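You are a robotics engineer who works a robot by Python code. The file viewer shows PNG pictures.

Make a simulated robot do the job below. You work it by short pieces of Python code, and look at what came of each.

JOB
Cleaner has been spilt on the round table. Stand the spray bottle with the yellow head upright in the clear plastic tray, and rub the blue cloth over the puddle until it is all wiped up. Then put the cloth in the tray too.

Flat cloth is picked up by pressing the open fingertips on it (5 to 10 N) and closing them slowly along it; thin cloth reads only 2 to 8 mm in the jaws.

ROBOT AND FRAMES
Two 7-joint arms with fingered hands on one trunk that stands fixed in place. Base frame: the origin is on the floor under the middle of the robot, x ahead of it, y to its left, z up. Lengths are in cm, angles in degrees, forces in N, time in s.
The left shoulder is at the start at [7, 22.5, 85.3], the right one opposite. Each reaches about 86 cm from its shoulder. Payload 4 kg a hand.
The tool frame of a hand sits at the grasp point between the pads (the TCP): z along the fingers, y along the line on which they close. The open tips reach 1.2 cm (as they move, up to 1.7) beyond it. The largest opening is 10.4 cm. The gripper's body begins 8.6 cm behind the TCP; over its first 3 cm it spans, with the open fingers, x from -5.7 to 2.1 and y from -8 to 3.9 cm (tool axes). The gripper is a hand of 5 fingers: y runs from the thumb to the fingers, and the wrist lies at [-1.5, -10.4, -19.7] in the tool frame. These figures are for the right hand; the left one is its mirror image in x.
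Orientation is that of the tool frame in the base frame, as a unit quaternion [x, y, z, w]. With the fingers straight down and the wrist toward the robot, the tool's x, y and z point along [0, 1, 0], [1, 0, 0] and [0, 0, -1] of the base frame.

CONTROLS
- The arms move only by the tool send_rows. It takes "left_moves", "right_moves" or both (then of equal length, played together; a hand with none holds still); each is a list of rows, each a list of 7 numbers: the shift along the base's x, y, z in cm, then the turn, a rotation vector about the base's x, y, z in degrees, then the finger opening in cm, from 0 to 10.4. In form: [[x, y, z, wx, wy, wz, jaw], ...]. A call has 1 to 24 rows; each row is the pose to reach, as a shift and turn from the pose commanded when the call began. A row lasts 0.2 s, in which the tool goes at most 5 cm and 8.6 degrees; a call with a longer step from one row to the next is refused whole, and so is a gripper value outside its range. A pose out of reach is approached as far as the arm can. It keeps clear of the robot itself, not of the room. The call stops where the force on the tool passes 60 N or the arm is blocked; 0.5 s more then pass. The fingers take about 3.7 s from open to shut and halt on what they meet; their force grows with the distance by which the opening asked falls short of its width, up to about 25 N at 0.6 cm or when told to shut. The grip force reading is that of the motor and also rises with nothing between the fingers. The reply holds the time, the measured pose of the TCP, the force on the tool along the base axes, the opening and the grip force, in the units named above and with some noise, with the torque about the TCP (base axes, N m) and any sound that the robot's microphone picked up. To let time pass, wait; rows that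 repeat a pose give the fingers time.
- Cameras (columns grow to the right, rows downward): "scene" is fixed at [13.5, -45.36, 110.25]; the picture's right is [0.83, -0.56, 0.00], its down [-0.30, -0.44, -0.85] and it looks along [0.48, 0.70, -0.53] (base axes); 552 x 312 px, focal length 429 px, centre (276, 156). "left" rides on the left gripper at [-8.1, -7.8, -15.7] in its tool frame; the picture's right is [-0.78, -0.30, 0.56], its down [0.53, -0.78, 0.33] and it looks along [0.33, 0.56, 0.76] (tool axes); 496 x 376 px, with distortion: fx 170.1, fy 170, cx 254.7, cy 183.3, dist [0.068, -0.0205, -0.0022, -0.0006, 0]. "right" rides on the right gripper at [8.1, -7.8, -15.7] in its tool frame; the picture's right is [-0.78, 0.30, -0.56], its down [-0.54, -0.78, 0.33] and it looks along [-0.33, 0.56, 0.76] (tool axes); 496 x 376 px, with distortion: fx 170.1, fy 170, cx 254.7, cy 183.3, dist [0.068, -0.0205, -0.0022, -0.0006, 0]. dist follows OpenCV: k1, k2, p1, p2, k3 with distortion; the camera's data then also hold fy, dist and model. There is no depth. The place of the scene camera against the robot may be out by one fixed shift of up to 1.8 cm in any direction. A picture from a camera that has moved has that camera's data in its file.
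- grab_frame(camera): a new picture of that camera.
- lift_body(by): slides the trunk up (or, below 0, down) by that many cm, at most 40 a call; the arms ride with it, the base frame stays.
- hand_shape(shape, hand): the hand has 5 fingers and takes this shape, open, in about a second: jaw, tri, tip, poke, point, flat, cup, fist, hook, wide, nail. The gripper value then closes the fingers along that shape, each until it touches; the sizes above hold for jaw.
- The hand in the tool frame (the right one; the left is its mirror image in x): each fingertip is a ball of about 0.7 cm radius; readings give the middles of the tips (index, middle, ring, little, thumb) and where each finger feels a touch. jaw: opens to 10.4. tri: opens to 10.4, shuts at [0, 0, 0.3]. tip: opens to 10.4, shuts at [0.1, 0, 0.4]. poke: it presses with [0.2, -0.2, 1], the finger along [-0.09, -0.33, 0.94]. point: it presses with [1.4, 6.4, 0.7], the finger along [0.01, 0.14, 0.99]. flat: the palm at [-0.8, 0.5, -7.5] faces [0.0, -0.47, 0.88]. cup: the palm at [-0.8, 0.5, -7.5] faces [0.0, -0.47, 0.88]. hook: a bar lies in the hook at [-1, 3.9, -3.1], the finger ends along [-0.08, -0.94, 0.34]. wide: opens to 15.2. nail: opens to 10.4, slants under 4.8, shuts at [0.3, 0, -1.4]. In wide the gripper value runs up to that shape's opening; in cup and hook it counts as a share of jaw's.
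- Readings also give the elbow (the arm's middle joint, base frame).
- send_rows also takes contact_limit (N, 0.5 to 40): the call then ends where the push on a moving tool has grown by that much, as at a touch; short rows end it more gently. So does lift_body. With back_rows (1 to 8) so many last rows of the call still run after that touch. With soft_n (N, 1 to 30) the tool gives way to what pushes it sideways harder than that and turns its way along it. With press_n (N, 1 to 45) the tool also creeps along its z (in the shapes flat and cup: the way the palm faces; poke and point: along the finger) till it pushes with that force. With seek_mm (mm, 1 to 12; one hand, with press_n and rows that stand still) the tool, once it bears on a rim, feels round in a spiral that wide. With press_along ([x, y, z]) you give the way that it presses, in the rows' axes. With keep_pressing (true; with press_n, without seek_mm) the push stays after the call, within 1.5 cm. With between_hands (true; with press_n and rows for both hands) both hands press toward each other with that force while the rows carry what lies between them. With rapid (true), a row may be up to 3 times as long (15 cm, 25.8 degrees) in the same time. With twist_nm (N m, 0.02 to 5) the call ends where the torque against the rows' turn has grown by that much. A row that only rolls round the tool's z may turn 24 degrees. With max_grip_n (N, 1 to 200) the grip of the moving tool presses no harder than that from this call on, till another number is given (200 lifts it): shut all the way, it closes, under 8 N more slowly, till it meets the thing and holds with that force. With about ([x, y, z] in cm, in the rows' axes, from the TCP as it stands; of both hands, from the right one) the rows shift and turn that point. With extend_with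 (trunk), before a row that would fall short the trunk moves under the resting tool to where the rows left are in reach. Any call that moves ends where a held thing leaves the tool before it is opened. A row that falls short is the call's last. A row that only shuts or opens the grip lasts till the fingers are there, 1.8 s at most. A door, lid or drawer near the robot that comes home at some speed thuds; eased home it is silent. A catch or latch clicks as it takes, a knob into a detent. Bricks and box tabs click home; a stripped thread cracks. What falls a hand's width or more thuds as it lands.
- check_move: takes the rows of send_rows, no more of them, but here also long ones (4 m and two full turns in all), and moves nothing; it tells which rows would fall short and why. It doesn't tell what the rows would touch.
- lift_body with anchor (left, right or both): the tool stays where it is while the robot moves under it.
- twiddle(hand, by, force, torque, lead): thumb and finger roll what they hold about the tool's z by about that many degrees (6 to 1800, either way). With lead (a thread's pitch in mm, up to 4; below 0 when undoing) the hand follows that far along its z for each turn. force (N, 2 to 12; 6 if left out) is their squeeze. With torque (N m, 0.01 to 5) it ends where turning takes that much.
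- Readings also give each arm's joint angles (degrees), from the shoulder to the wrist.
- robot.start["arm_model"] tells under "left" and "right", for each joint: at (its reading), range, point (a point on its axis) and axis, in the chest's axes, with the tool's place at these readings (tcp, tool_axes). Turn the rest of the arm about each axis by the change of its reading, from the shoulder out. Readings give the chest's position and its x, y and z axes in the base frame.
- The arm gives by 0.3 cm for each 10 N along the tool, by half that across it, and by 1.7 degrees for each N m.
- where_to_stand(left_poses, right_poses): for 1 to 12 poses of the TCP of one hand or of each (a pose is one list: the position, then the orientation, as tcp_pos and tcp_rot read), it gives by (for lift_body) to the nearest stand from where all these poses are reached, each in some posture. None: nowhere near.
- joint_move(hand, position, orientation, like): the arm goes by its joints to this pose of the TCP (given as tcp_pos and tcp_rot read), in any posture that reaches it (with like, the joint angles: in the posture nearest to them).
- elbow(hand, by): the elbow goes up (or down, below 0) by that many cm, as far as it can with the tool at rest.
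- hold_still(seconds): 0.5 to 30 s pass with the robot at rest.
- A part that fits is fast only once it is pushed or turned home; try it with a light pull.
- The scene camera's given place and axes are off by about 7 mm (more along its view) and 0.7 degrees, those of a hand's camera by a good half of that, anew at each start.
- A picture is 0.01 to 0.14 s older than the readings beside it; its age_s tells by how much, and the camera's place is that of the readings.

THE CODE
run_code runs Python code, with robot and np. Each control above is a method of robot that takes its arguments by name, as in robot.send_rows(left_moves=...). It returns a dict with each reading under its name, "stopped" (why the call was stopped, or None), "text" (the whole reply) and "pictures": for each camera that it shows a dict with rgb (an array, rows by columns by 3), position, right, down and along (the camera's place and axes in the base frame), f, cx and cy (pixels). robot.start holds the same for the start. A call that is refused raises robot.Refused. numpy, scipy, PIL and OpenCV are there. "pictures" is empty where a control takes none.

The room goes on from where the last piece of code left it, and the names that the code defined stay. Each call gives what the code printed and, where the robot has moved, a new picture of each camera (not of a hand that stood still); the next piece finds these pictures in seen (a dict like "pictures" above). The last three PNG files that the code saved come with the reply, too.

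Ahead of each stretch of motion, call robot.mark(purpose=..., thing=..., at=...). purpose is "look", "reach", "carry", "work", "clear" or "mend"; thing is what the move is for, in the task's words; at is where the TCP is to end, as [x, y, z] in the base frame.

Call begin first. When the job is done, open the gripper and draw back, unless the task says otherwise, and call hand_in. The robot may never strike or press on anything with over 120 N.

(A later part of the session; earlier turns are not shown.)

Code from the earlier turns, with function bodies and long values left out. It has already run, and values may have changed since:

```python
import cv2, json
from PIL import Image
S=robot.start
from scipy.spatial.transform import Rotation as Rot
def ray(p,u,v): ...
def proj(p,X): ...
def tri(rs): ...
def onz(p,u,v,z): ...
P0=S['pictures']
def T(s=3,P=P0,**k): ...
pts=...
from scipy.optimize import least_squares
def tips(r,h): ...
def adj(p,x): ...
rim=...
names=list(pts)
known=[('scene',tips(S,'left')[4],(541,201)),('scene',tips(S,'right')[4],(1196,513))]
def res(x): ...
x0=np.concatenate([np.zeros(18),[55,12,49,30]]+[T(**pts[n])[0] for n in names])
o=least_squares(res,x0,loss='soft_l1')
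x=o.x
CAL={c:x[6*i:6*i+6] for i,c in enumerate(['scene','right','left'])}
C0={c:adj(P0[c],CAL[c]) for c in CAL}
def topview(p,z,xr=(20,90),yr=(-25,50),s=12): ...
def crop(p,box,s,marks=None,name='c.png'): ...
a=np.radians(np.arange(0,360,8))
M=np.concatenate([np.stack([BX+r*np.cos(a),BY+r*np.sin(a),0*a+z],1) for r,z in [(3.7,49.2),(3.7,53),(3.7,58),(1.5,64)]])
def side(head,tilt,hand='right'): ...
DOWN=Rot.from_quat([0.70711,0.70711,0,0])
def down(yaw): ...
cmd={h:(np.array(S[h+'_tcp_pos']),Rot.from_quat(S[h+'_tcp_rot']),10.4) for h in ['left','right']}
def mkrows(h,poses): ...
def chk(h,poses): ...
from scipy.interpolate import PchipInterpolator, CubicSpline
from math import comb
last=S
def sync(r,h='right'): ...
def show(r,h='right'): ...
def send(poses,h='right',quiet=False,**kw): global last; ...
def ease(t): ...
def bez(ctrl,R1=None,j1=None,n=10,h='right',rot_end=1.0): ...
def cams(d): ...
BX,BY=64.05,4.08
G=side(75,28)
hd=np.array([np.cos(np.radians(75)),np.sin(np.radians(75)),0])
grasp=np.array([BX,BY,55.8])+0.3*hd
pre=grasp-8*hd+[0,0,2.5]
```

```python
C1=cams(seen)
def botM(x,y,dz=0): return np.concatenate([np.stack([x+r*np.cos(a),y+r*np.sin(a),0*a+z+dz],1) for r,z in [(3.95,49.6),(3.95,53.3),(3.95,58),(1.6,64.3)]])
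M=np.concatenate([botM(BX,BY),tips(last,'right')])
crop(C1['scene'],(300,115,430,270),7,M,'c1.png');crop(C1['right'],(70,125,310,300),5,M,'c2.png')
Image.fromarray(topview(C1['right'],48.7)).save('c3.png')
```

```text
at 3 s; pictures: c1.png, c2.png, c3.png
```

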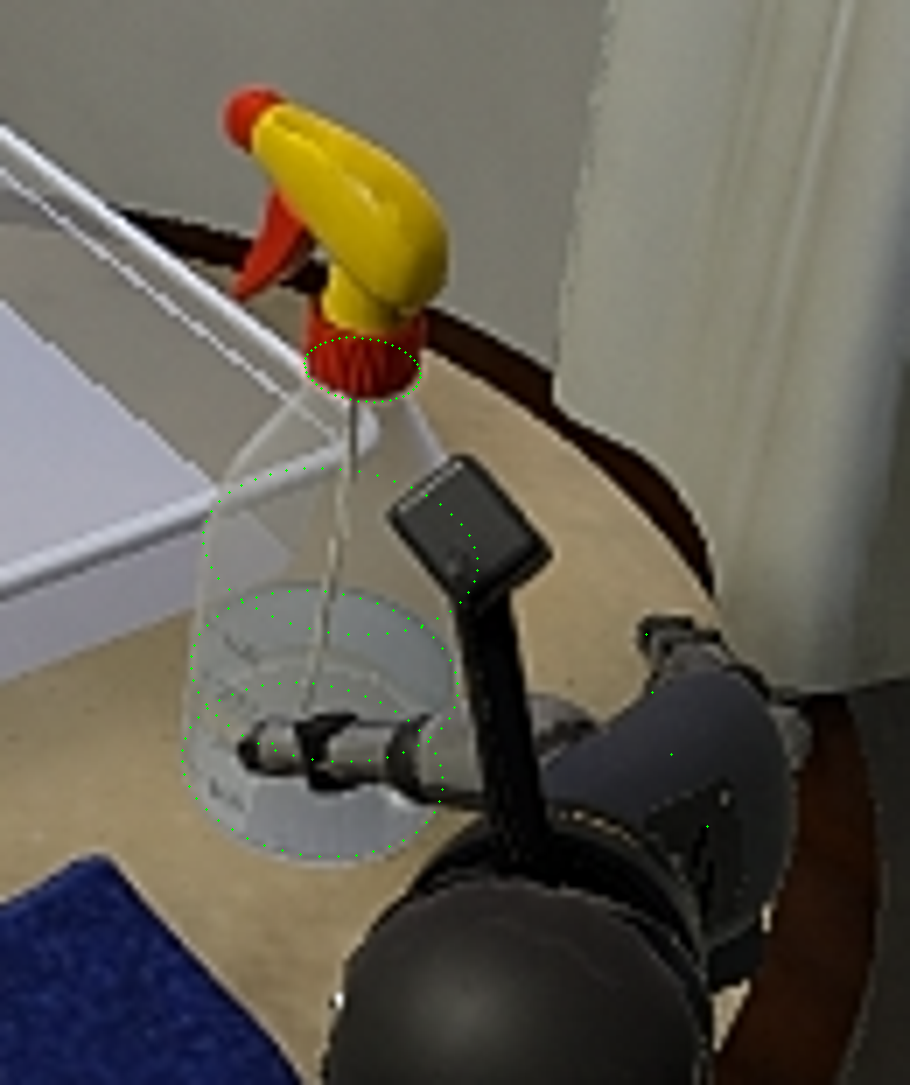

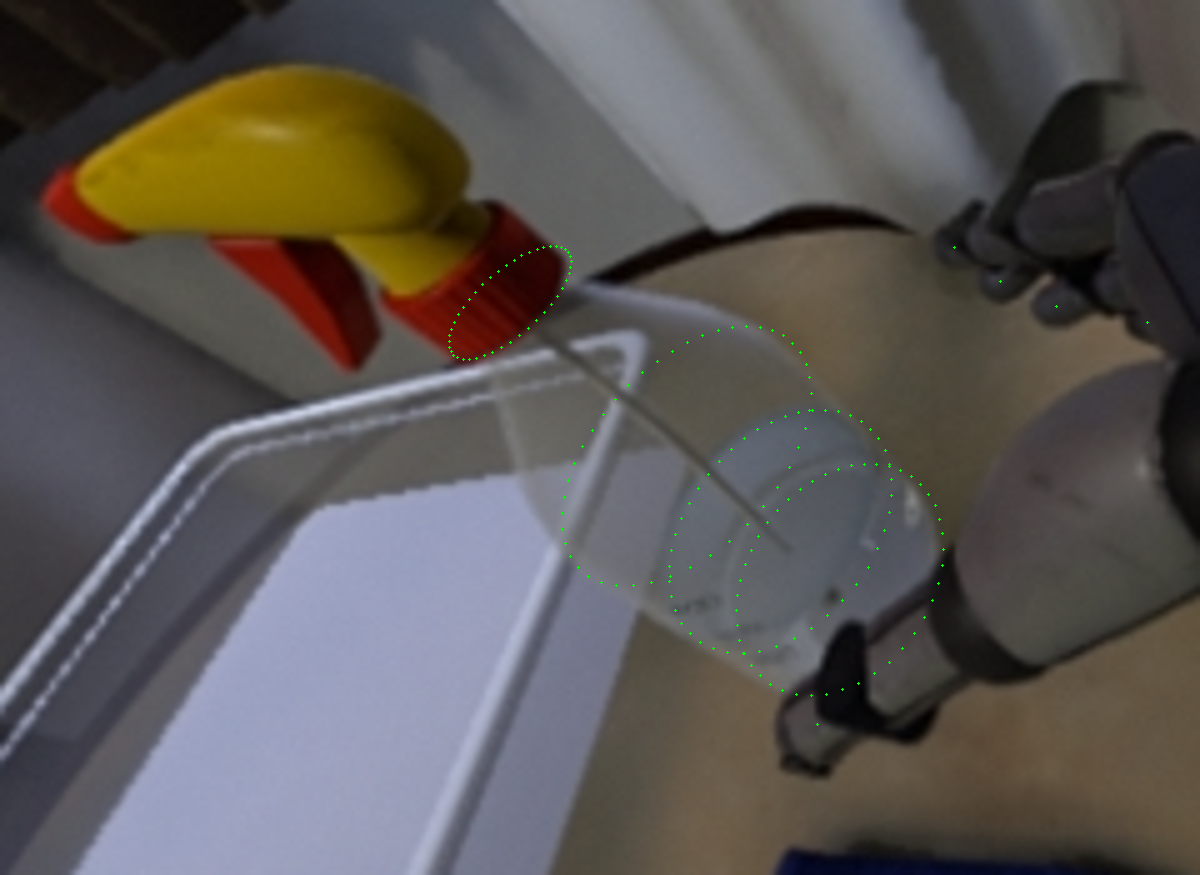

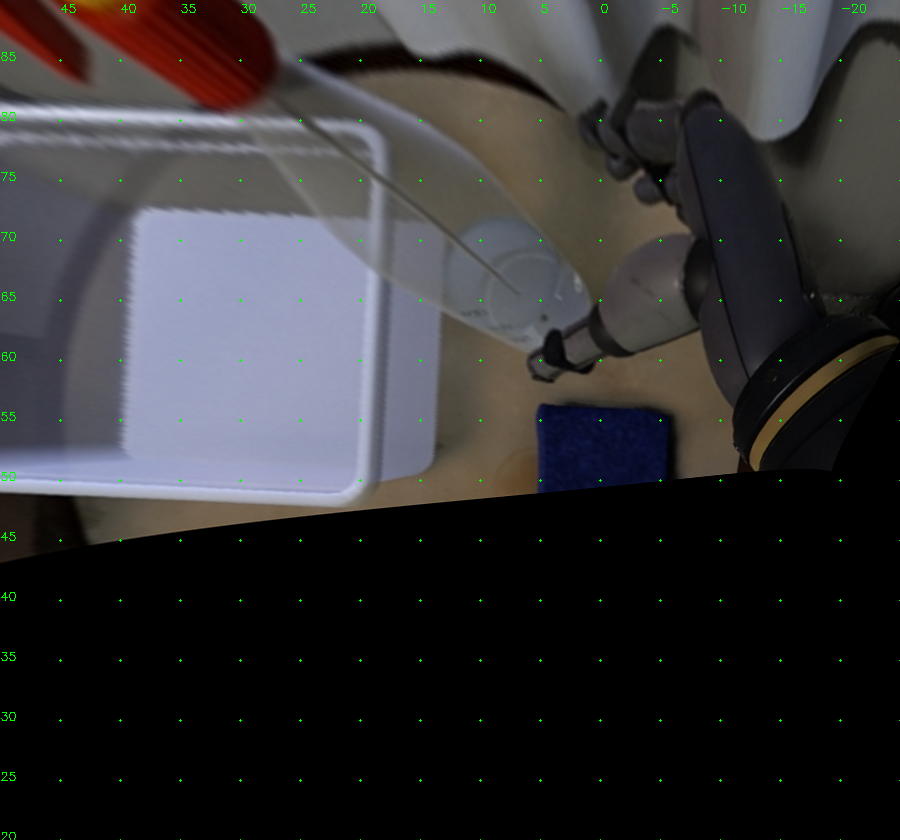

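```python
grasp=np.array([BX,BY,56.0])+0.4*hd
r=send(bez([grasp],n=6),quiet=True);print(r['right_ft_force'],r['stopped'])
r=send([(grasp,G,6.0)]*2,max_grip_n=16)
pl=robot.grab_frame(camera='left')['pictures']['left'];crop(adj(pl,CAL['left']),(300,0,496,180),5,None,'c1.png')
```

```text
[-0.8, 0.0, -1.4] None
time_s: 6.2
right_tcp_pos: [64.15, 4.55, 55.96]
right_tcp_rot: [0.681, 0.522, 0.407, -0.313]
right_ft_force: [-1.1, -0.2, -0.3]
right_mean force: [-0.17, 0.13, -0.07]
right_wrist_torque: [-0.07, -0.05, 0.0]
right_gripper_width: 7.28
right_grasp_force: 16.1
right_shape: jaw
right_fingertips: [[0.59, 4.3, 0.36], [-1.11, 4.35, 0.43], [-2.79, 4.27, 0.03], [-4.17, 3.8, -1.12], [0.01, -4.1, 0.4]]
right_touch: [[0.61, 3.87, -0.13], [-1.11, 3.93, 0.47], [-2.7, 3.65, 0.11], -, [-0.03, -3.83, -0.02]]
right_joint angles: [29.3, 10.7, -36.0, 87.4, 23.5, -37.3, 74.5]
right_elbow: [24.38, -27.57, 57.54]
right joints allow a turn about the tool's z of: [150.0, -110.0]
trunk travel left (down, up): [-34.8, 59.2]
chest position: [-0.08, -0.07, 85.25]
at 6 s; pictures: scene, right, c1.png
```

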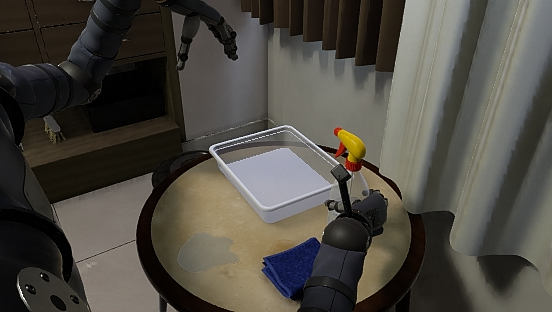

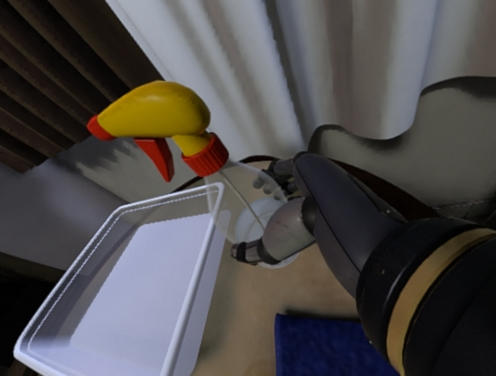

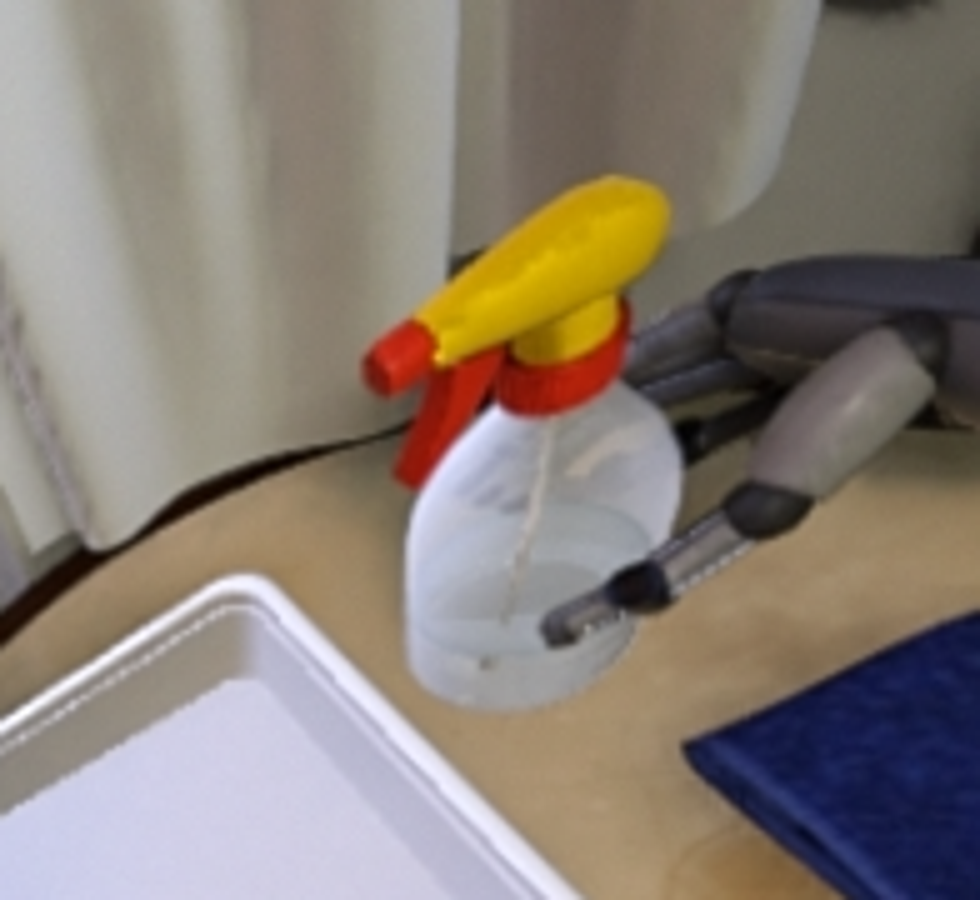

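```python
def spl(way,R1=None,j1=None,n=12,h='right',rot=(0,1),jat=0):
    p0,R0,j0=cmd[h];R1=R0 if R1 is None else R1;j1=j0 if j1 is None else j1
    C=np.array([p0]+[np.array(c,float) for c in way])
    d=np.r_[0,np.cumsum(np.linalg.norm(np.diff(C,axis=0),axis=1))];f=PchipInterpolator(d/d[-1],C)
    w=(R1*R0.inv()).as_rotvec()
    return [(f(ease(i/n)),Rot.from_rotvec(w*ease(np.clip((i/n-rot[0])/(rot[1]-rot[0]),0,1)))*R0,j1 if i/n>=jat else j0) for i in range(1,n+1)]
held0=seen['right']['rgb'].copy()
path=spl([[64.1,4.6,60.5],[64,7,64.6],[63.8,13,66],[63.5,22,65.2],[63.2,29.6,62],[63,32,58]],n=17)
chk('right',path)
robot.mark(purpose='carry',thing='spray bottle with the yellow head',at=[63,32,56.2])
r=send(path)
pl=robot.grab_frame(camera='left')['pictures']['left'];crop(adj(pl,CAL['left']),(220,20,440,260),4,botM(62.9,31.6,2),'c1.png')
```

```text
every row is in reach
right fingertips at the last pose, as now bent (base frame): [[67.4, 31.6, 58.3], [67.2, 30.8, 56.8], [66.8, 29.7, 55.5], [65.9, 28.2, 54.8], [59.1, 33.4, 57.8]]
time_s: 11.3
right_tcp_pos: [63.1, 32.15, 57.81]
right_tcp_rot: [0.68, 0.522, 0.407, -0.315]
right_ft_force: [0.1, 1.2, -2.4]
right_wrist_torque: [0.01, 0.0, 0.0]
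right_gripper_width: 6.77
right_grasp_force: 16.2
right_shape: jaw
right_fingertips: [[0.6, 3.97, 0.43], [-1.14, 4.37, 0.38], [-2.79, 4.27, 0.03], [-4.19, 3.97, -1.15], [-0.13, -3.95, 0.33]]
right_touch: [[0.71, 3.97, -1.72], [-1.25, 3.82, 0.3], [-2.7, 3.67, 0.1], -, [-0.03, -3.41, 0.09]]
right_joint angles: [64.2, -19.1, -88.6, 45.5, 1.5, -32.8, 145.3]
right_elbow: [34.73, -10.11, 71.91]
right joints allow a turn about the tool's z of: [0.0, -20.0]
trunk travel left (down, up): [-34.8, 59.2]
chest position: [-0.05, -0.05, 85.22]
at 11 s; pictures: scene, right, c1.png
```

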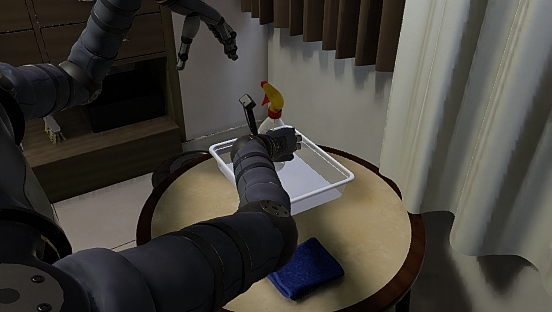

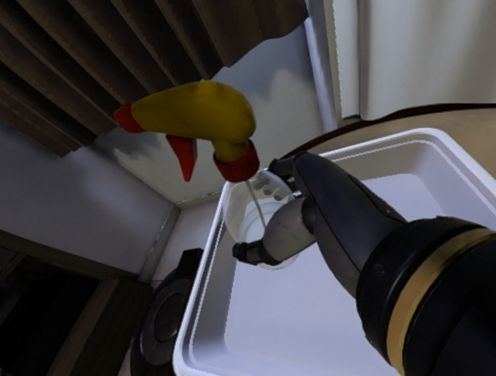

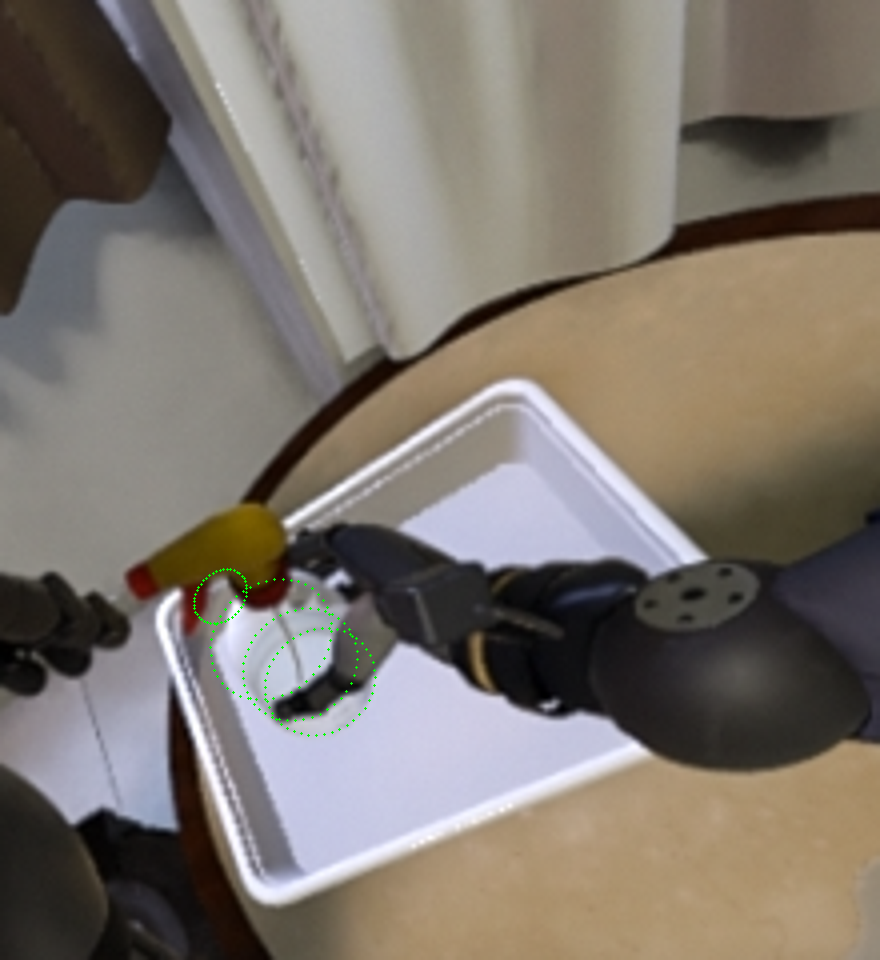

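```python
C2=cams({c:robot.grab_frame(camera=c)['pictures'][c] for c in ['scene','right','left']})
crop(C2['scene'],(230,70,320,170),10,None,'c1.png');crop(C2['right'],(100,70,320,290),5,None,'c2.png');crop(C2['left'],(240,130,330,220),10,None,'c3.png')
```

```text
at 11 s; pictures: c1.png, c2.png, c3.png
```

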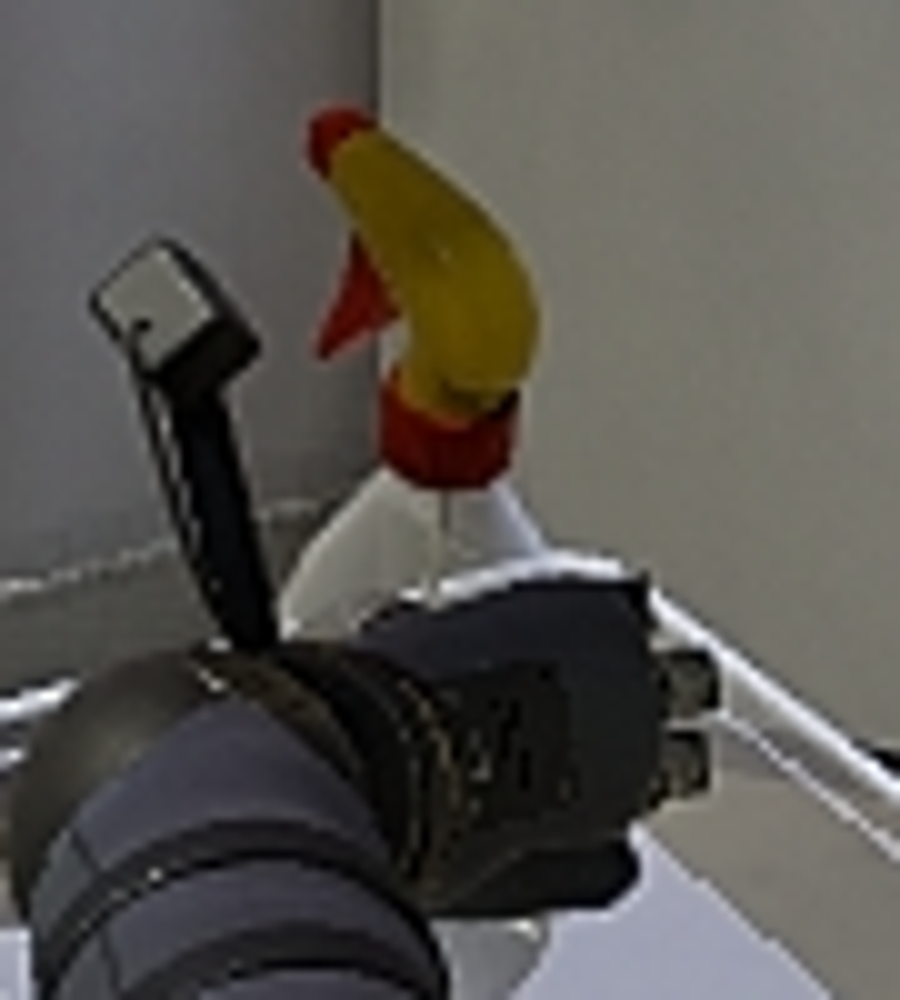

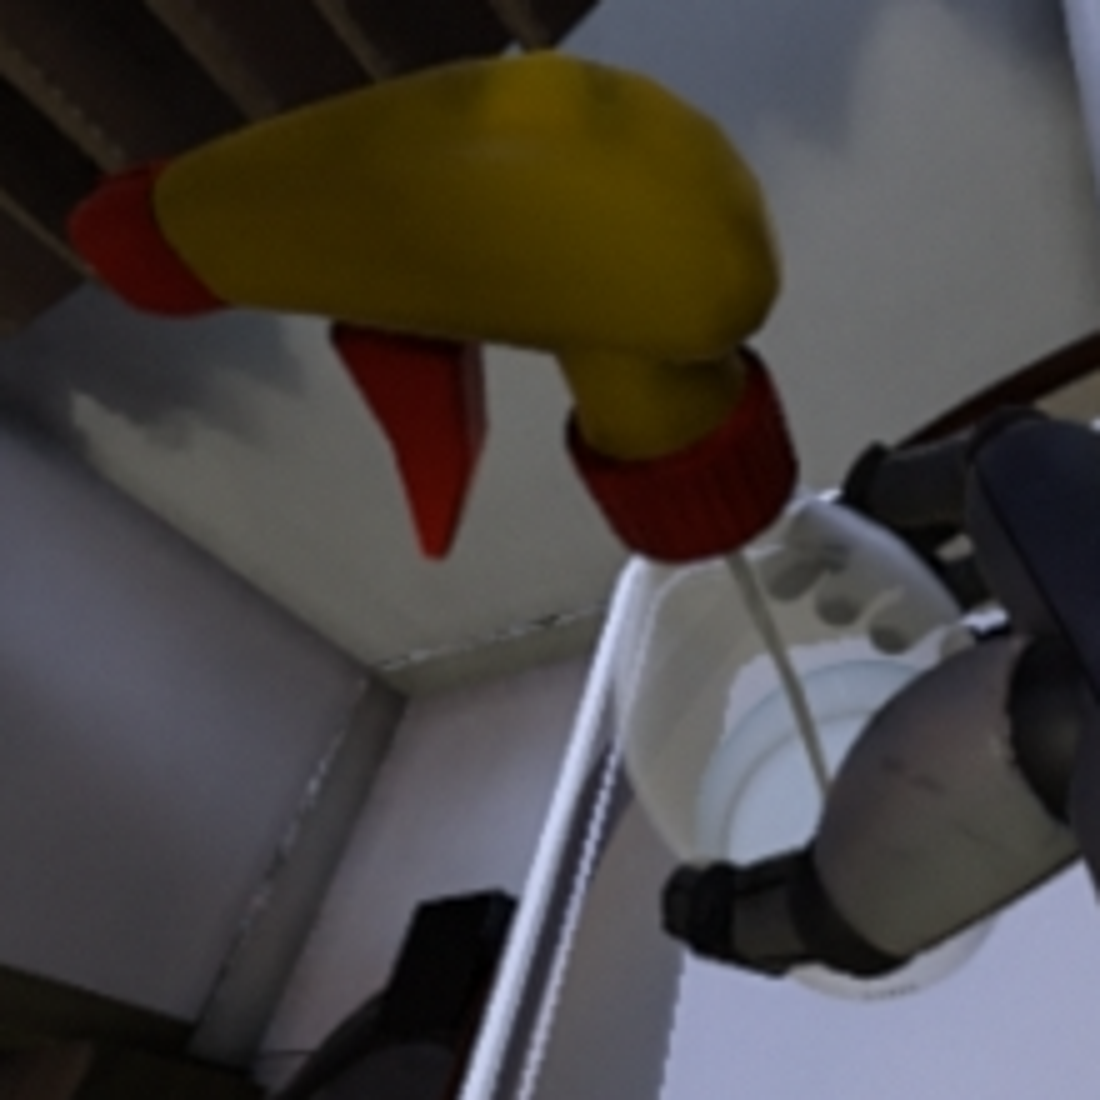

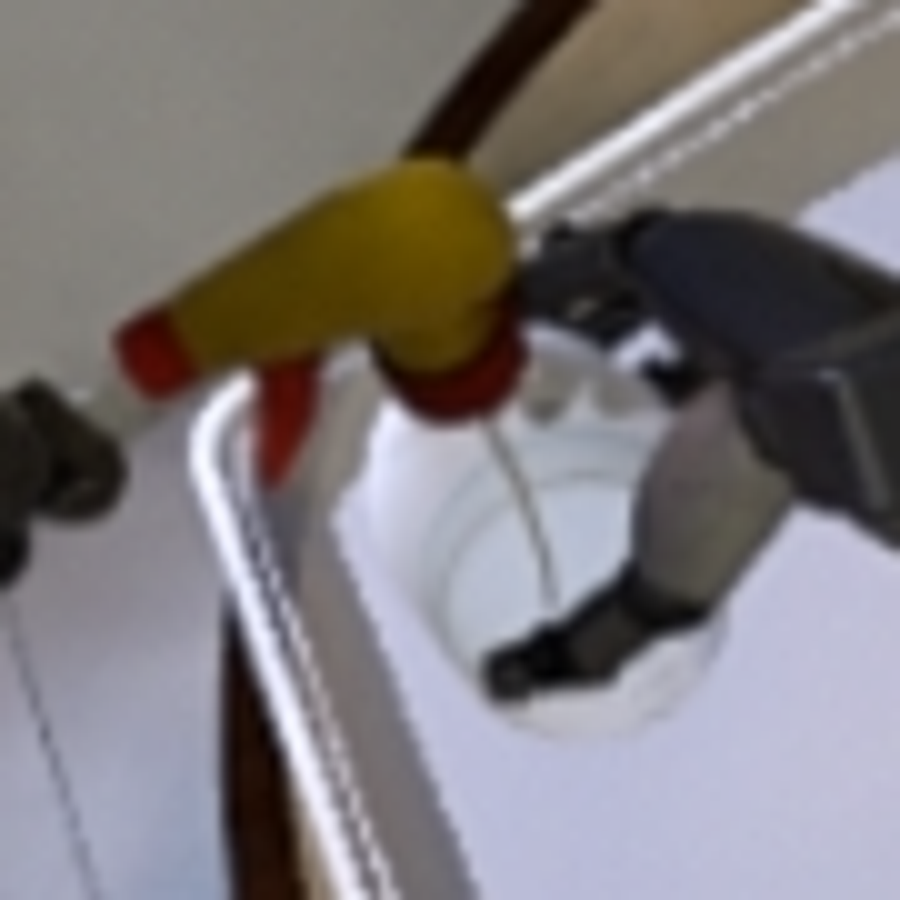

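```python
def cp(o,s,uv): return (o[0]+uv[0]/s,o[1]+uv[1]/s)
ob0=[(C1['right'],(70,125),5,[(68,215),(352,368),(478,282)]),(C0['scene'],(300,115),8,[(275,125),(272,338),(417,395)]),(C0['left'],(355,25),7,[(147,360),(185,512),(410,335)]),(C0['right'],(30,75),7,[(138,125),(285,365),(548,480)])]
ob1=[(C2['scene'],(230,70),10,[(328,130),(326,355),(449,420)]),(C2['right'],(100,70),5,[(112,255),(436,558),(682,455)]),(C2['left'],(240,130),10,[(138,360),(275,478),(450,350)])]
K0=[]
for i in range(3):
    A=tri([ray(c,*cp(o_,s,l[i])) for c,o_,s,l in ob0]);B=tri([ray(c,*cp(o_,s,l[i])) for c,o_,s,l in ob1]);print(A[0],np.array(A[1]),B[0],np.array(B[1]));K0.append(A[0])
B0=np.array([BX,BY,48.7]);K0=np.array(K0)-B0
prof=np.array([(0,0),(3.3,0),(3.8,0.4),(3.97,1.0),(3.97,9.3),(3.6,11.3),(2.7,13.3),(1.5,15.3),(0,15.3)])
def sd(rz):
    best=np.full(len(rz),-1e9)
    for p,q in zip(prof[:-1],prof[1:]):
        t=(q-p)/np.linalg.norm(q-p);n=np.array([t[1],-t[0]]);best=np.maximum(best,(rz-p)@n)
    return best
sil=[(C2['right'],(100,70),5,[(640,790),(680,850),(860,997),(940,975),(990,930)]),(C2['left'],(240,130),10,[(372,520),(410,610),(450,670),(560,738),(620,740),(700,690),(727,630)]),(C2['scene'],(230,70),10,[(547,930),(520,990)])]
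def fitb(ob1,sil,x0):
    def f(x):
        R=Rot.from_rotvec(x[3:],degrees=True);r=[]
        for c,o_,s,l in ob1:
            for i in range(3):
                o,d=ray(c,*cp(o_,s,l[i]));r+=list(np.cross(R.apply(K0[i])+x[:3]-o,d))
        for c,o_,s,l in sil:
            for uv in l:
                o,d=ray(c,*cp(o_,s,uv));t0=(x[:3]-o)@d
                Q=R.inv().apply(o+np.outer(np.linspace(t0-20,t0+8,600),d)-x[:3])
                r.append(sd(np.stack([np.hypot(Q[:,0],Q[:,1]),Q[:,2]],1)).min())
        return np.array(r)
    o=least_squares(f,x0,diff_step=1e-3);print(o.x,np.abs(o.fun).max(),o.fun.std());return o.x
xb=fitb(ob1,sil,[63,32,50.5,10,1,1])
Rb=Rot.from_rotvec(xb[3:],degrees=True);ax=Rb.apply([0,0,1]);print(ax,np.degrees(np.arccos(ax[2])))
M=Rb.apply(botM(BX,BY)-B0)+xb[:3]
crop(C2['right'],(100,70,320,290),5,M,'c2.png');crop(C2['left'],(240,130,330,220),10,M,'c3.png')
```

```text
[63.8   9.89 69.83] [0.19 0.14 0.09 0.07] [62.35 33.96 71.6 ] [0.15 0.19 0.19]
[63.74  9.02 64.18] [0.15 0.03 0.21 0.11] [62.28 34.1  65.92] [0.03 0.06 0.09]
[63.91  4.13 65.12] [0.02 0.11 0.07 0.12] [62.56 29.35 66.07] [0.09 0.06 0.08]
[63.45 32.45 49.8  11.36 -2.35  1.01] 0.2960443592662845 0.12889236526669373
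[-0.04 -0.2   0.98] 11.595377478030533
at 11 s; pictures: c2.png, c3.png
```

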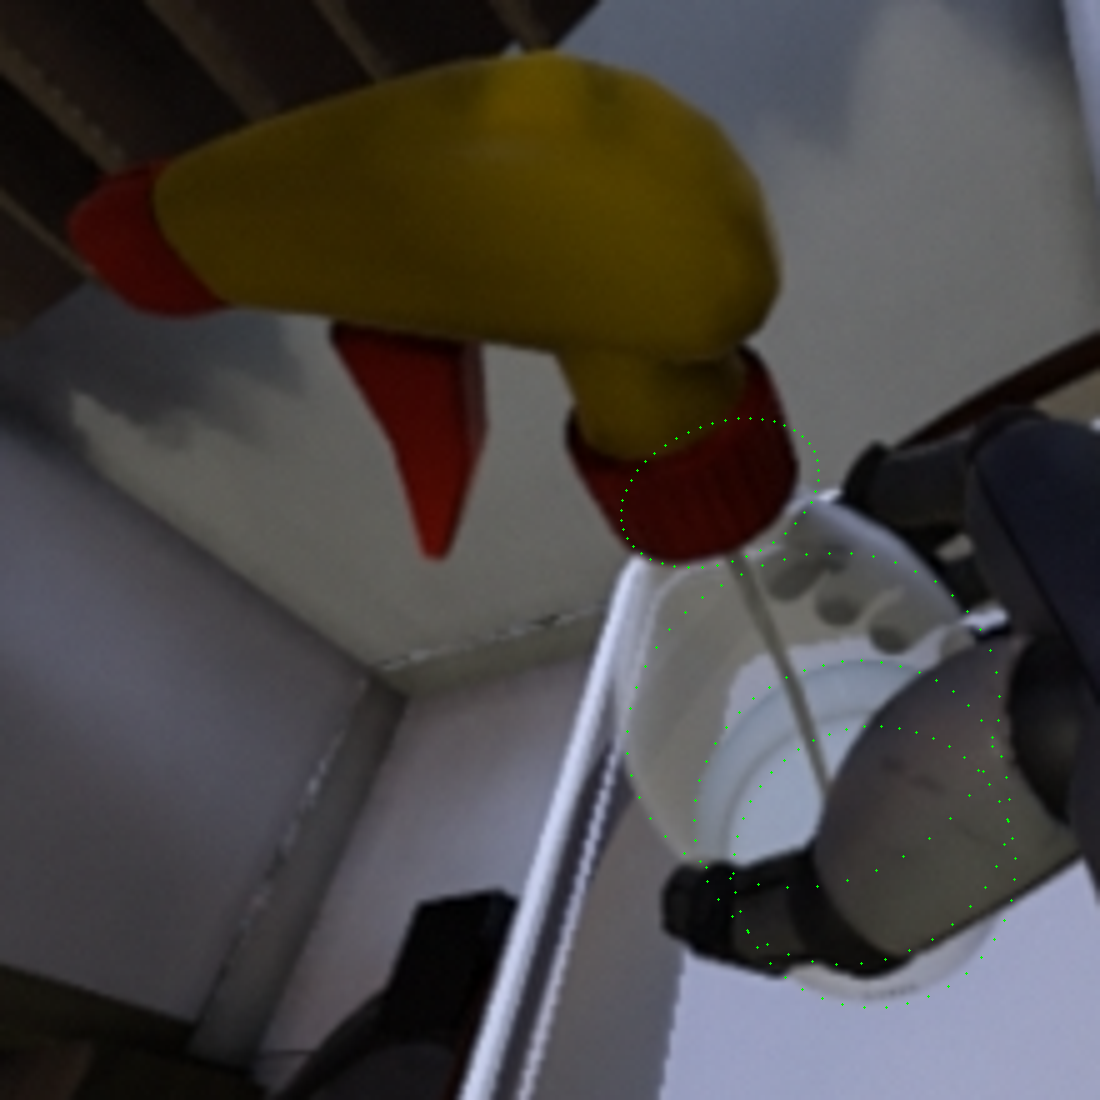

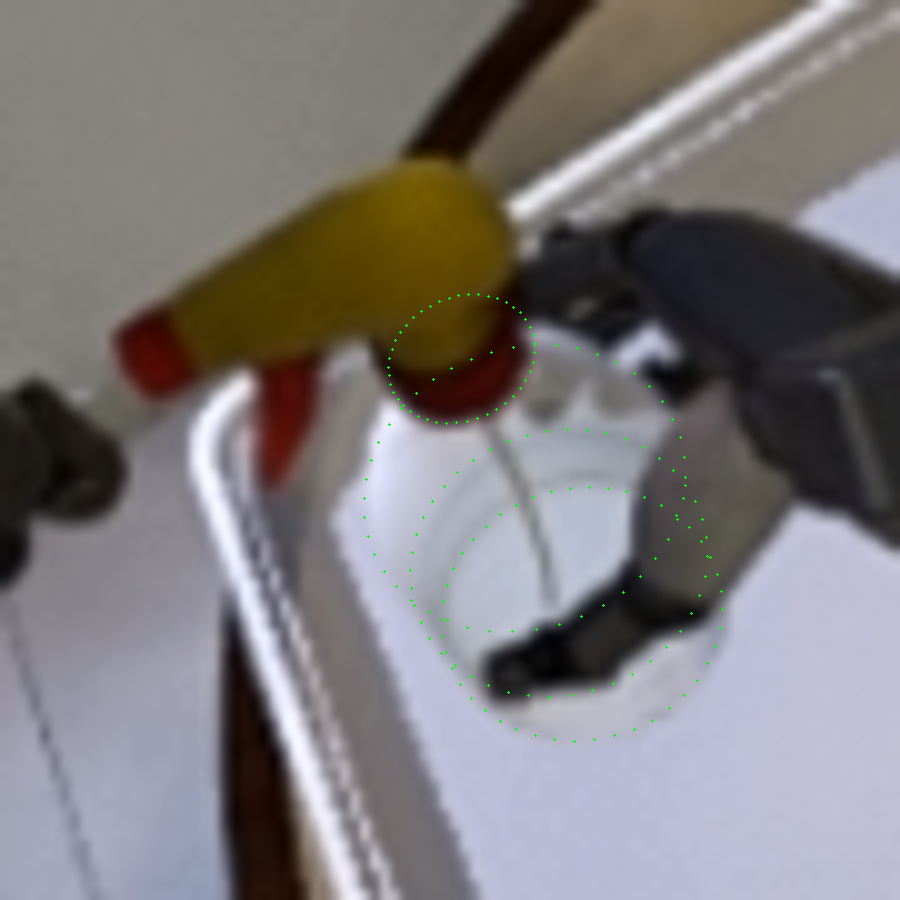

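```python
w=np.cross(ax,[0,0,1]);dR=Rot.from_rotvec(w/np.linalg.norm(w)*np.arccos(ax[2]))
off=dR.apply(xb[:3]-np.array(last['right_tcp_pos']));print(off)
G2=dR*cmd['right'][1]
tgt=np.array([63,31.3,49.75])-off+(cmd['right'][0]-np.array(last['right_tcp_pos']))
print(tgt)
path=bez([tgt],G2,n=5)
c=chk('right',path+[(tgt-[0,0,1.6],G2,6)])
if c['text'].startswith('every'):
    robot.mark(purpose='carry',thing='spray bottle with the yellow head',at=(tgt-[0,0,0.8]).tolist())
    r=send(path,quiet=True);print(r['right_ft_force'],r['stopped'])
    r=send([(tgt-[0,0,0.2*i],G2,6) for i in range(1,9)],contact_limit=3)
    C3=cams({c:robot.grab_frame(camera=c)['pictures'][c] for c in ['scene','right','left']})
    M=botM(63,31.3,0.25)
    crop(C3['scene'],(220,70,320,190),8,M,'c1.png');crop(C3['right'],(100,70,320,290),5,M,'c2.png');crop(C3['left'],(230,130,330,220),10,M,'c3.png')
```

```text
[ 0.04 -1.28 -7.92]
[62.86 32.43 57.86]
right hand would fall short: row 3, 4, 5, 6 (row 3: the arm would meet the robot's body; short by 0.2 cm and 6.0 degrees; the last pose is in reach with the trunk moved by -15.0 cm; with extend_with the robot looks for a place from which the rows are in reach)
right fingertips at the last pose, as now bent (base frame): [[66.9, 32.1, 56.5], [67.0, 31.0, 55.2], [66.5, 29.7, 54.1], [65.9, 28.0, 53.8], [59.1, 33.7, 55.9]]
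at 11 s; pictures: scene
```

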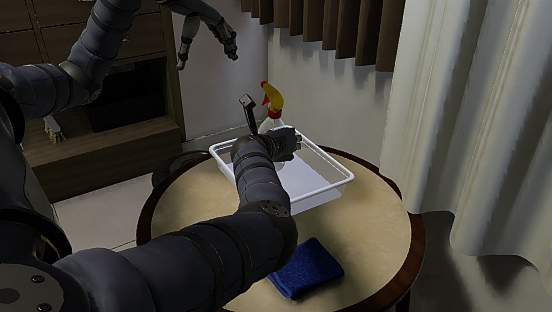

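```python
for bx,by,yaw in [(63.5,30.3,0),(64,29.5,0),(64,28.8,0),(64,30.3,6),(64,29.5,6),(64,29.5,-6),(64,28,0)]:
    Z=Rot.from_euler('z',yaw,degrees=True)
    t=np.array([bx,by,49.75])-Z.apply(off)+(cmd['right'][0]-np.array(last['right_tcp_pos']))
    print(bx,by,yaw);chk('right',bez([t],Z*G2,n=5)+[(t-[0,0,1.6],Z*G2,6)])
```

```text
63.5 30.3 0
right hand would fall short: row 3, 4, 5, 6 (row 3: the arm would meet the robot's body; short by 0.3 cm and 3.0 degrees; the last pose is in reach with the trunk moved by -10.0 cm; with extend_with the robot looks for a place from which the rows are in reach)
right fingertips at the last pose, as now bent (base frame): [[67.4, 31.1, 56.5], [67.5, 30.0, 55.2], [67.0, 28.7, 54.1], [66.4, 27.0, 53.8], [59.6, 32.7, 55.9]]
64 29.5 0
right hand would fall short: row 6 (row 6: the arm would meet the robot's body; short by 1.6 cm and 1.0 degrees; the last pose is in reach with the trunk moved by -10.0 cm; with extend_with the robot looks for a place from which the rows are in reach)
right fingertips at the last pose, as now bent (base frame): [[67.9, 30.3, 56.5], [68.0, 29.2, 55.2], [67.5, 27.9, 54.1], [66.9, 26.2, 53.8], [60.1, 31.9, 55.9]]
64 28.8 0
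every row is in reach
right fingertips at the last pose, as now bent (base frame): [[67.9, 29.6, 56.5], [68.0, 28.5, 55.2], [67.5, 27.2, 54.1], [66.9, 25.5, 53.8], [60.1, 31.2, 55.9]]
64 30.3 6
right hand would fall short: row 6 (row 6: the arm would meet the robot's body; short by 1.6 cm and 1.0 degrees; the last pose is in reach with the trunk moved by -10.0 cm; with extend_with the robot looks for a place from which the rows are in reach)
right fingertips at the last pose, as now bent (base frame): [[67.8, 31.5, 56.5], [68.0, 30.4, 55.2], [67.7, 29.1, 54.1], [67.2, 27.3, 53.8], [59.8, 32.3, 55.9]]
64 29.5 6
every row is in reach
right fingertips at the last pose, as now bent (base frame): [[67.8, 30.7, 56.5], [68.0, 29.6, 55.2], [67.7, 28.3, 54.1], [67.2, 26.5, 53.8], [59.8, 31.5, 55.9]]
64 29.5 -6
right hand would fall short: row 2, 3, 4, 5, 6 (row 2: the arm would meet the robot's body; short by 0.4 cm and 3.0 degrees; the last pose is in reach with the trunk moved by -10.0 cm; with extend_with the robot looks for a place from which the rows are in reach)
right fingertips at the last pose, as now bent (base frame): [[68.0, 29.9, 56.5], [67.9, 28.8, 55.2], [67.4, 27.5, 54.1], [66.5, 25.9, 53.8], [60.4, 32.3, 55.9]]
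64 28 0
every row is in reach
right fingertips at the last pose, as now bent (base frame): [[67.9, 28.8, 56.5], [68.0, 27.7, 55.2], [67.5, 26.4, 54.1], [66.9, 24.7, 53.8], [60.1, 30.4, 55.9]]
at 11 s; pictures: scene
```

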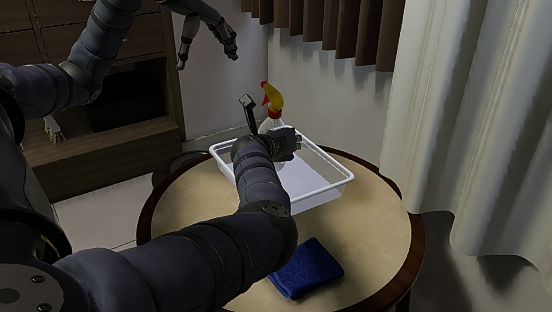

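```python
bx,by=64.2,29.2
Z=Rot.from_euler('z',6,degrees=True);G3=Z*G2
tgt=np.array([bx,by,49.85])-Z.apply(off)+(cmd['right'][0]-np.array(last['right_tcp_pos']))
path=bez([tgt+[-0.5,1,0.5],tgt],G3,n=5)
c=chk('right',path+[(tgt-[0,0,1.6],G3,6)])
if c['text'].startswith('every'):
    robot.mark(purpose='carry',thing='spray bottle with the yellow head',at=(tgt-[0,0,0.9]).tolist())
    r=send(path,quiet=True);print(r['right_ft_force'],r['stopped'],r['right_tcp_pos'])
    r=send([(tgt-[0,0,0.2*i],G3,6) for i in range(1,9)],contact_limit=3)
    C3=cams({c:robot.grab_frame(camera=c)['pictures'][c] for c in ['scene','right','left']})
    M=botM(bx,by,0.25)
    crop(C3['scene'],(230,70,330,190),8,M,'c1.png');crop(C3['right'],(100,70,320,290),5,M,'c2.png');crop(C3['left'],(240,120,340,220),10,M,'c3.png')
```

```text
every row is in reach
right fingertips at the last pose, as now bent (base frame): [[68.0, 30.4, 56.6], [68.2, 29.3, 55.3], [67.9, 28.0, 54.2], [67.4, 26.2, 53.9], [60.0, 31.2, 56.0]]
[0.2, 0.4, -2.5] None [63.99, 30.31, 58.01]
time_s: 14.6
right_tcp_pos: [64.0, 30.47, 56.87]
right_tcp_rot: [0.686, 0.591, 0.327, -0.271]
right_ft_force: [1.0, -0.3, -0.9]
right_wrist_torque: [0.02, -0.04, 0.03]
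right_gripper_width: 6.77
right_grasp_force: 16.4
right_shape: jaw
right_fingertips: [[0.6, 3.97, 0.43], [-1.14, 4.37, 0.38], [-2.67, 4.16, 0.03], [-4.22, 4.07, -1.16], [0.14, -4.04, 0.34]]
right_touch: [[0.82, 3.96, -1.79], [-1.21, 3.81, 0.32], [-2.74, 3.72, 0.12], -, [0.07, -3.53, 0.14]]
right_joint angles: [70.6, -18.3, -93.4, 43.5, 25.8, -31.7, 122.1]
right_elbow: [35.61, -10.11, 75.06]
right joints allow a turn about the tool's z of: [0.0, -40.0]
trunk travel left (down, up): [-34.8, 59.2]
chest position: [-0.06, -0.06, 85.22]
stopped in row 7 (right hand): the force on the tool changed by as much as was asked; the commanded pose now lies on the row's line, as far along as the tool got
at 15 s; pictures: scene, right, c1.png, c2.png, c3.png
```

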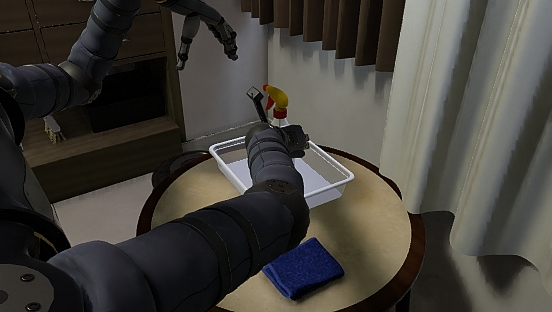

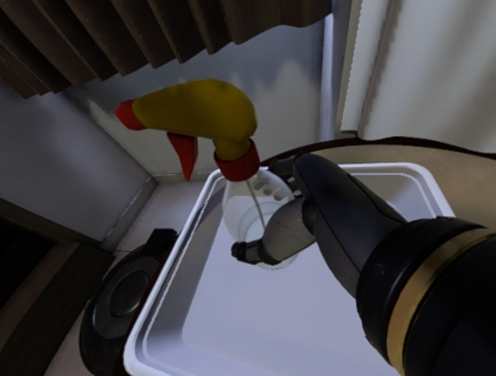

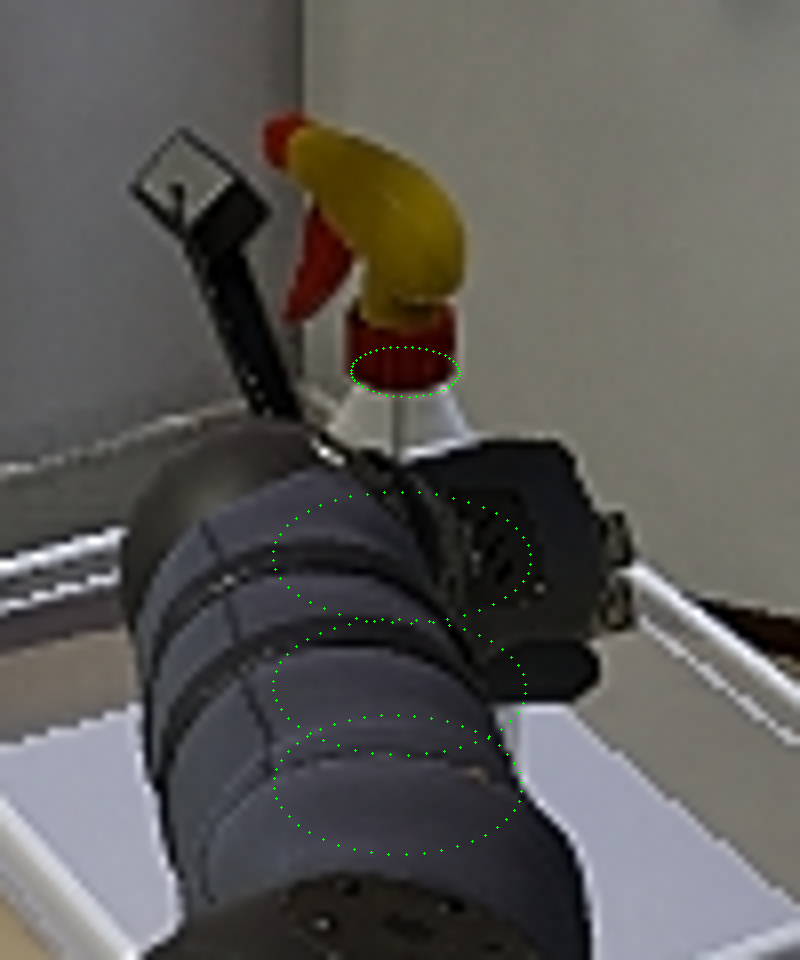

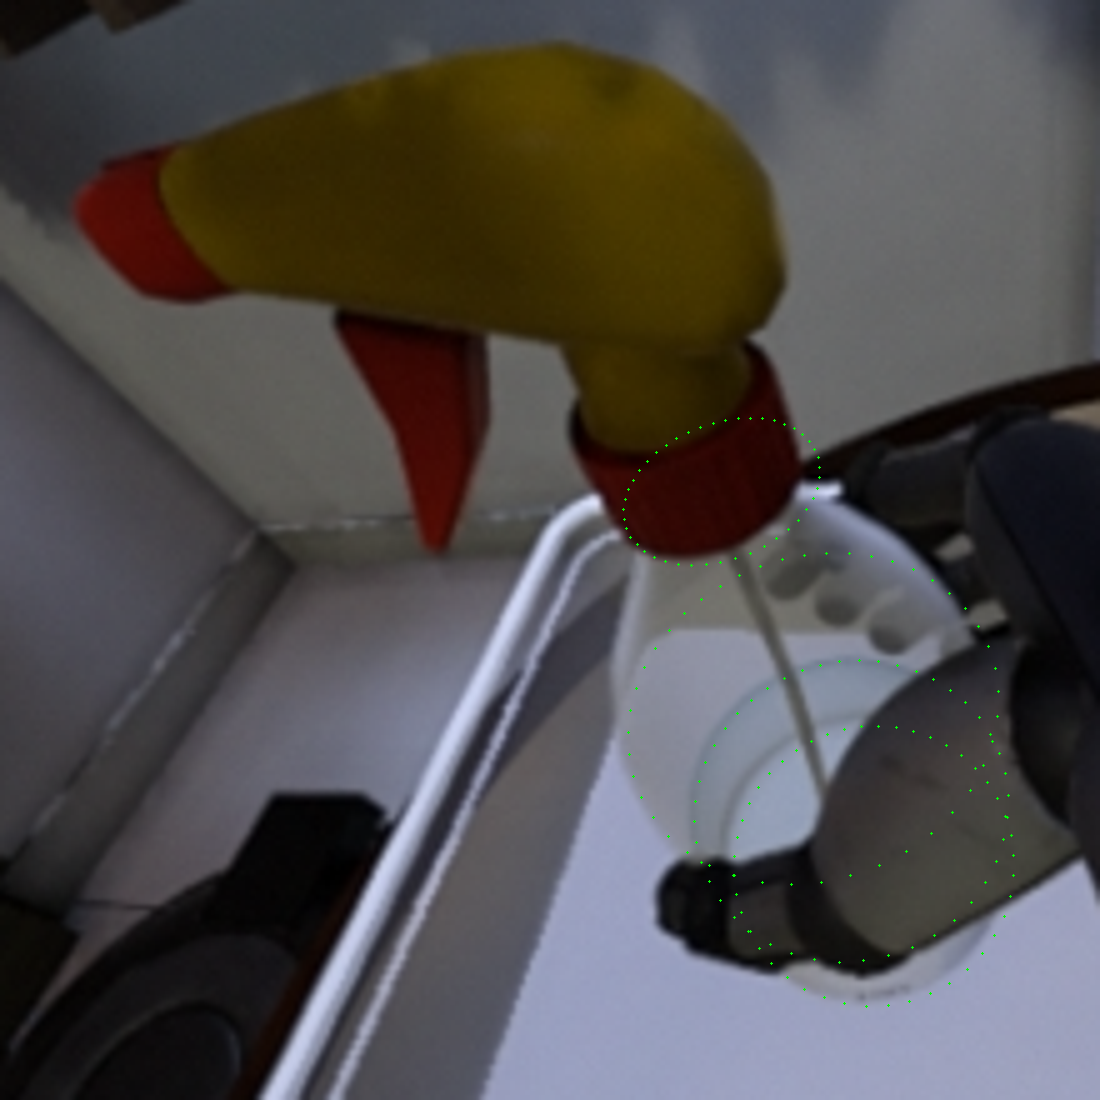

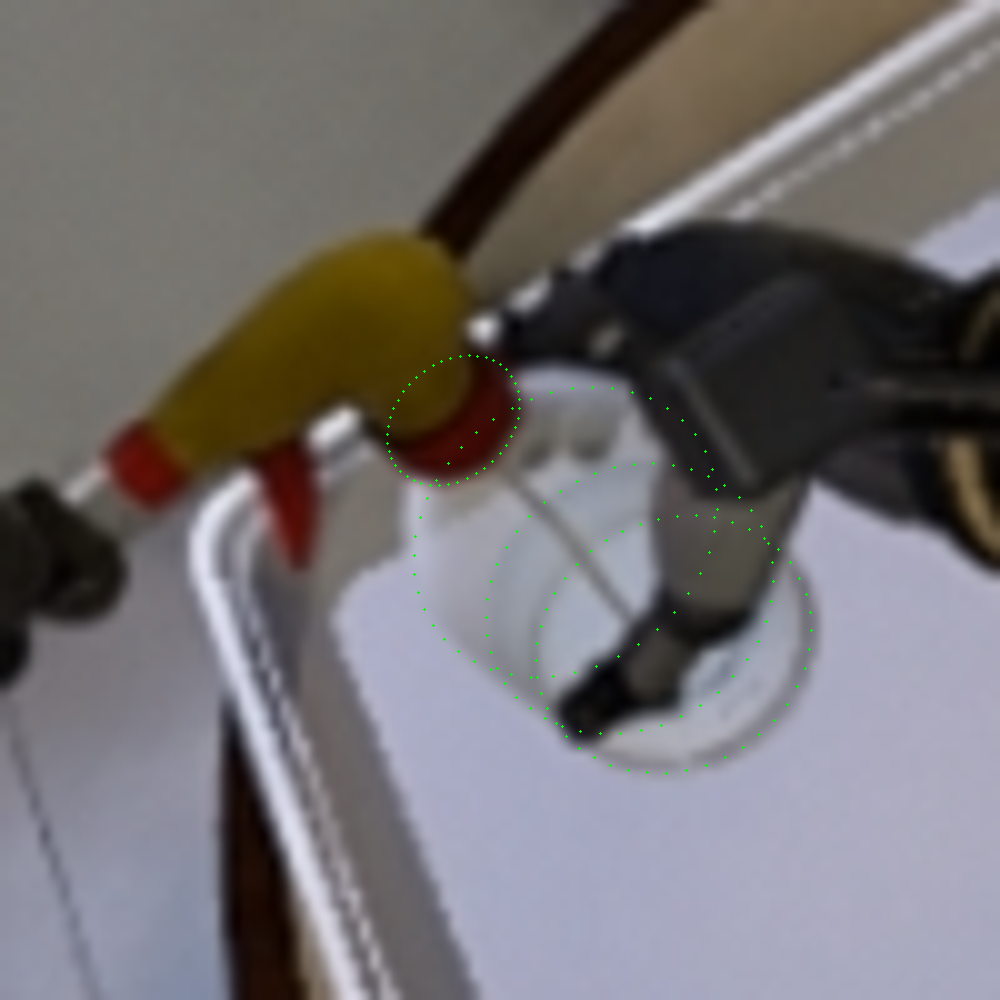

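```python
p0,R0,_=cmd['right']
hd2=np.array([np.cos(np.radians(81)),np.sin(np.radians(81)),0])
back=p0-9*hd2+[0,0,4.5]
robot.mark(purpose='clear',thing='spray bottle with the yellow head',at=back.tolist())
r=send([(p0,R0,10.4)],quiet=True);print(r['right_gripper_width'],r.get('right_touch'),r['right_ft_force'])
if r['right_gripper_width']>9.8:
    r=send(bez([back],n=6),quiet=True);print(r['stopped'],r['right_ft_force'],r.get('right_touch'))
    D=down(-3)
    path=spl([[58.5,11,64],[51.5,1.8,61.5],[49.4,-0.3,54.5]],D,7.0,n=15,rot=(0,0.95),jat=0.3)
    c=chk('right',path)
    if c['text'].startswith('every') and not r['stopped']:
        robot.mark(purpose='reach',thing='blue cloth',at=[49.4,-0.3,50.8])
        r=send(path)
```

```text
9.78 None [0.8, 0.0, -0.8]
at 17 s; pictures: scene, right
```

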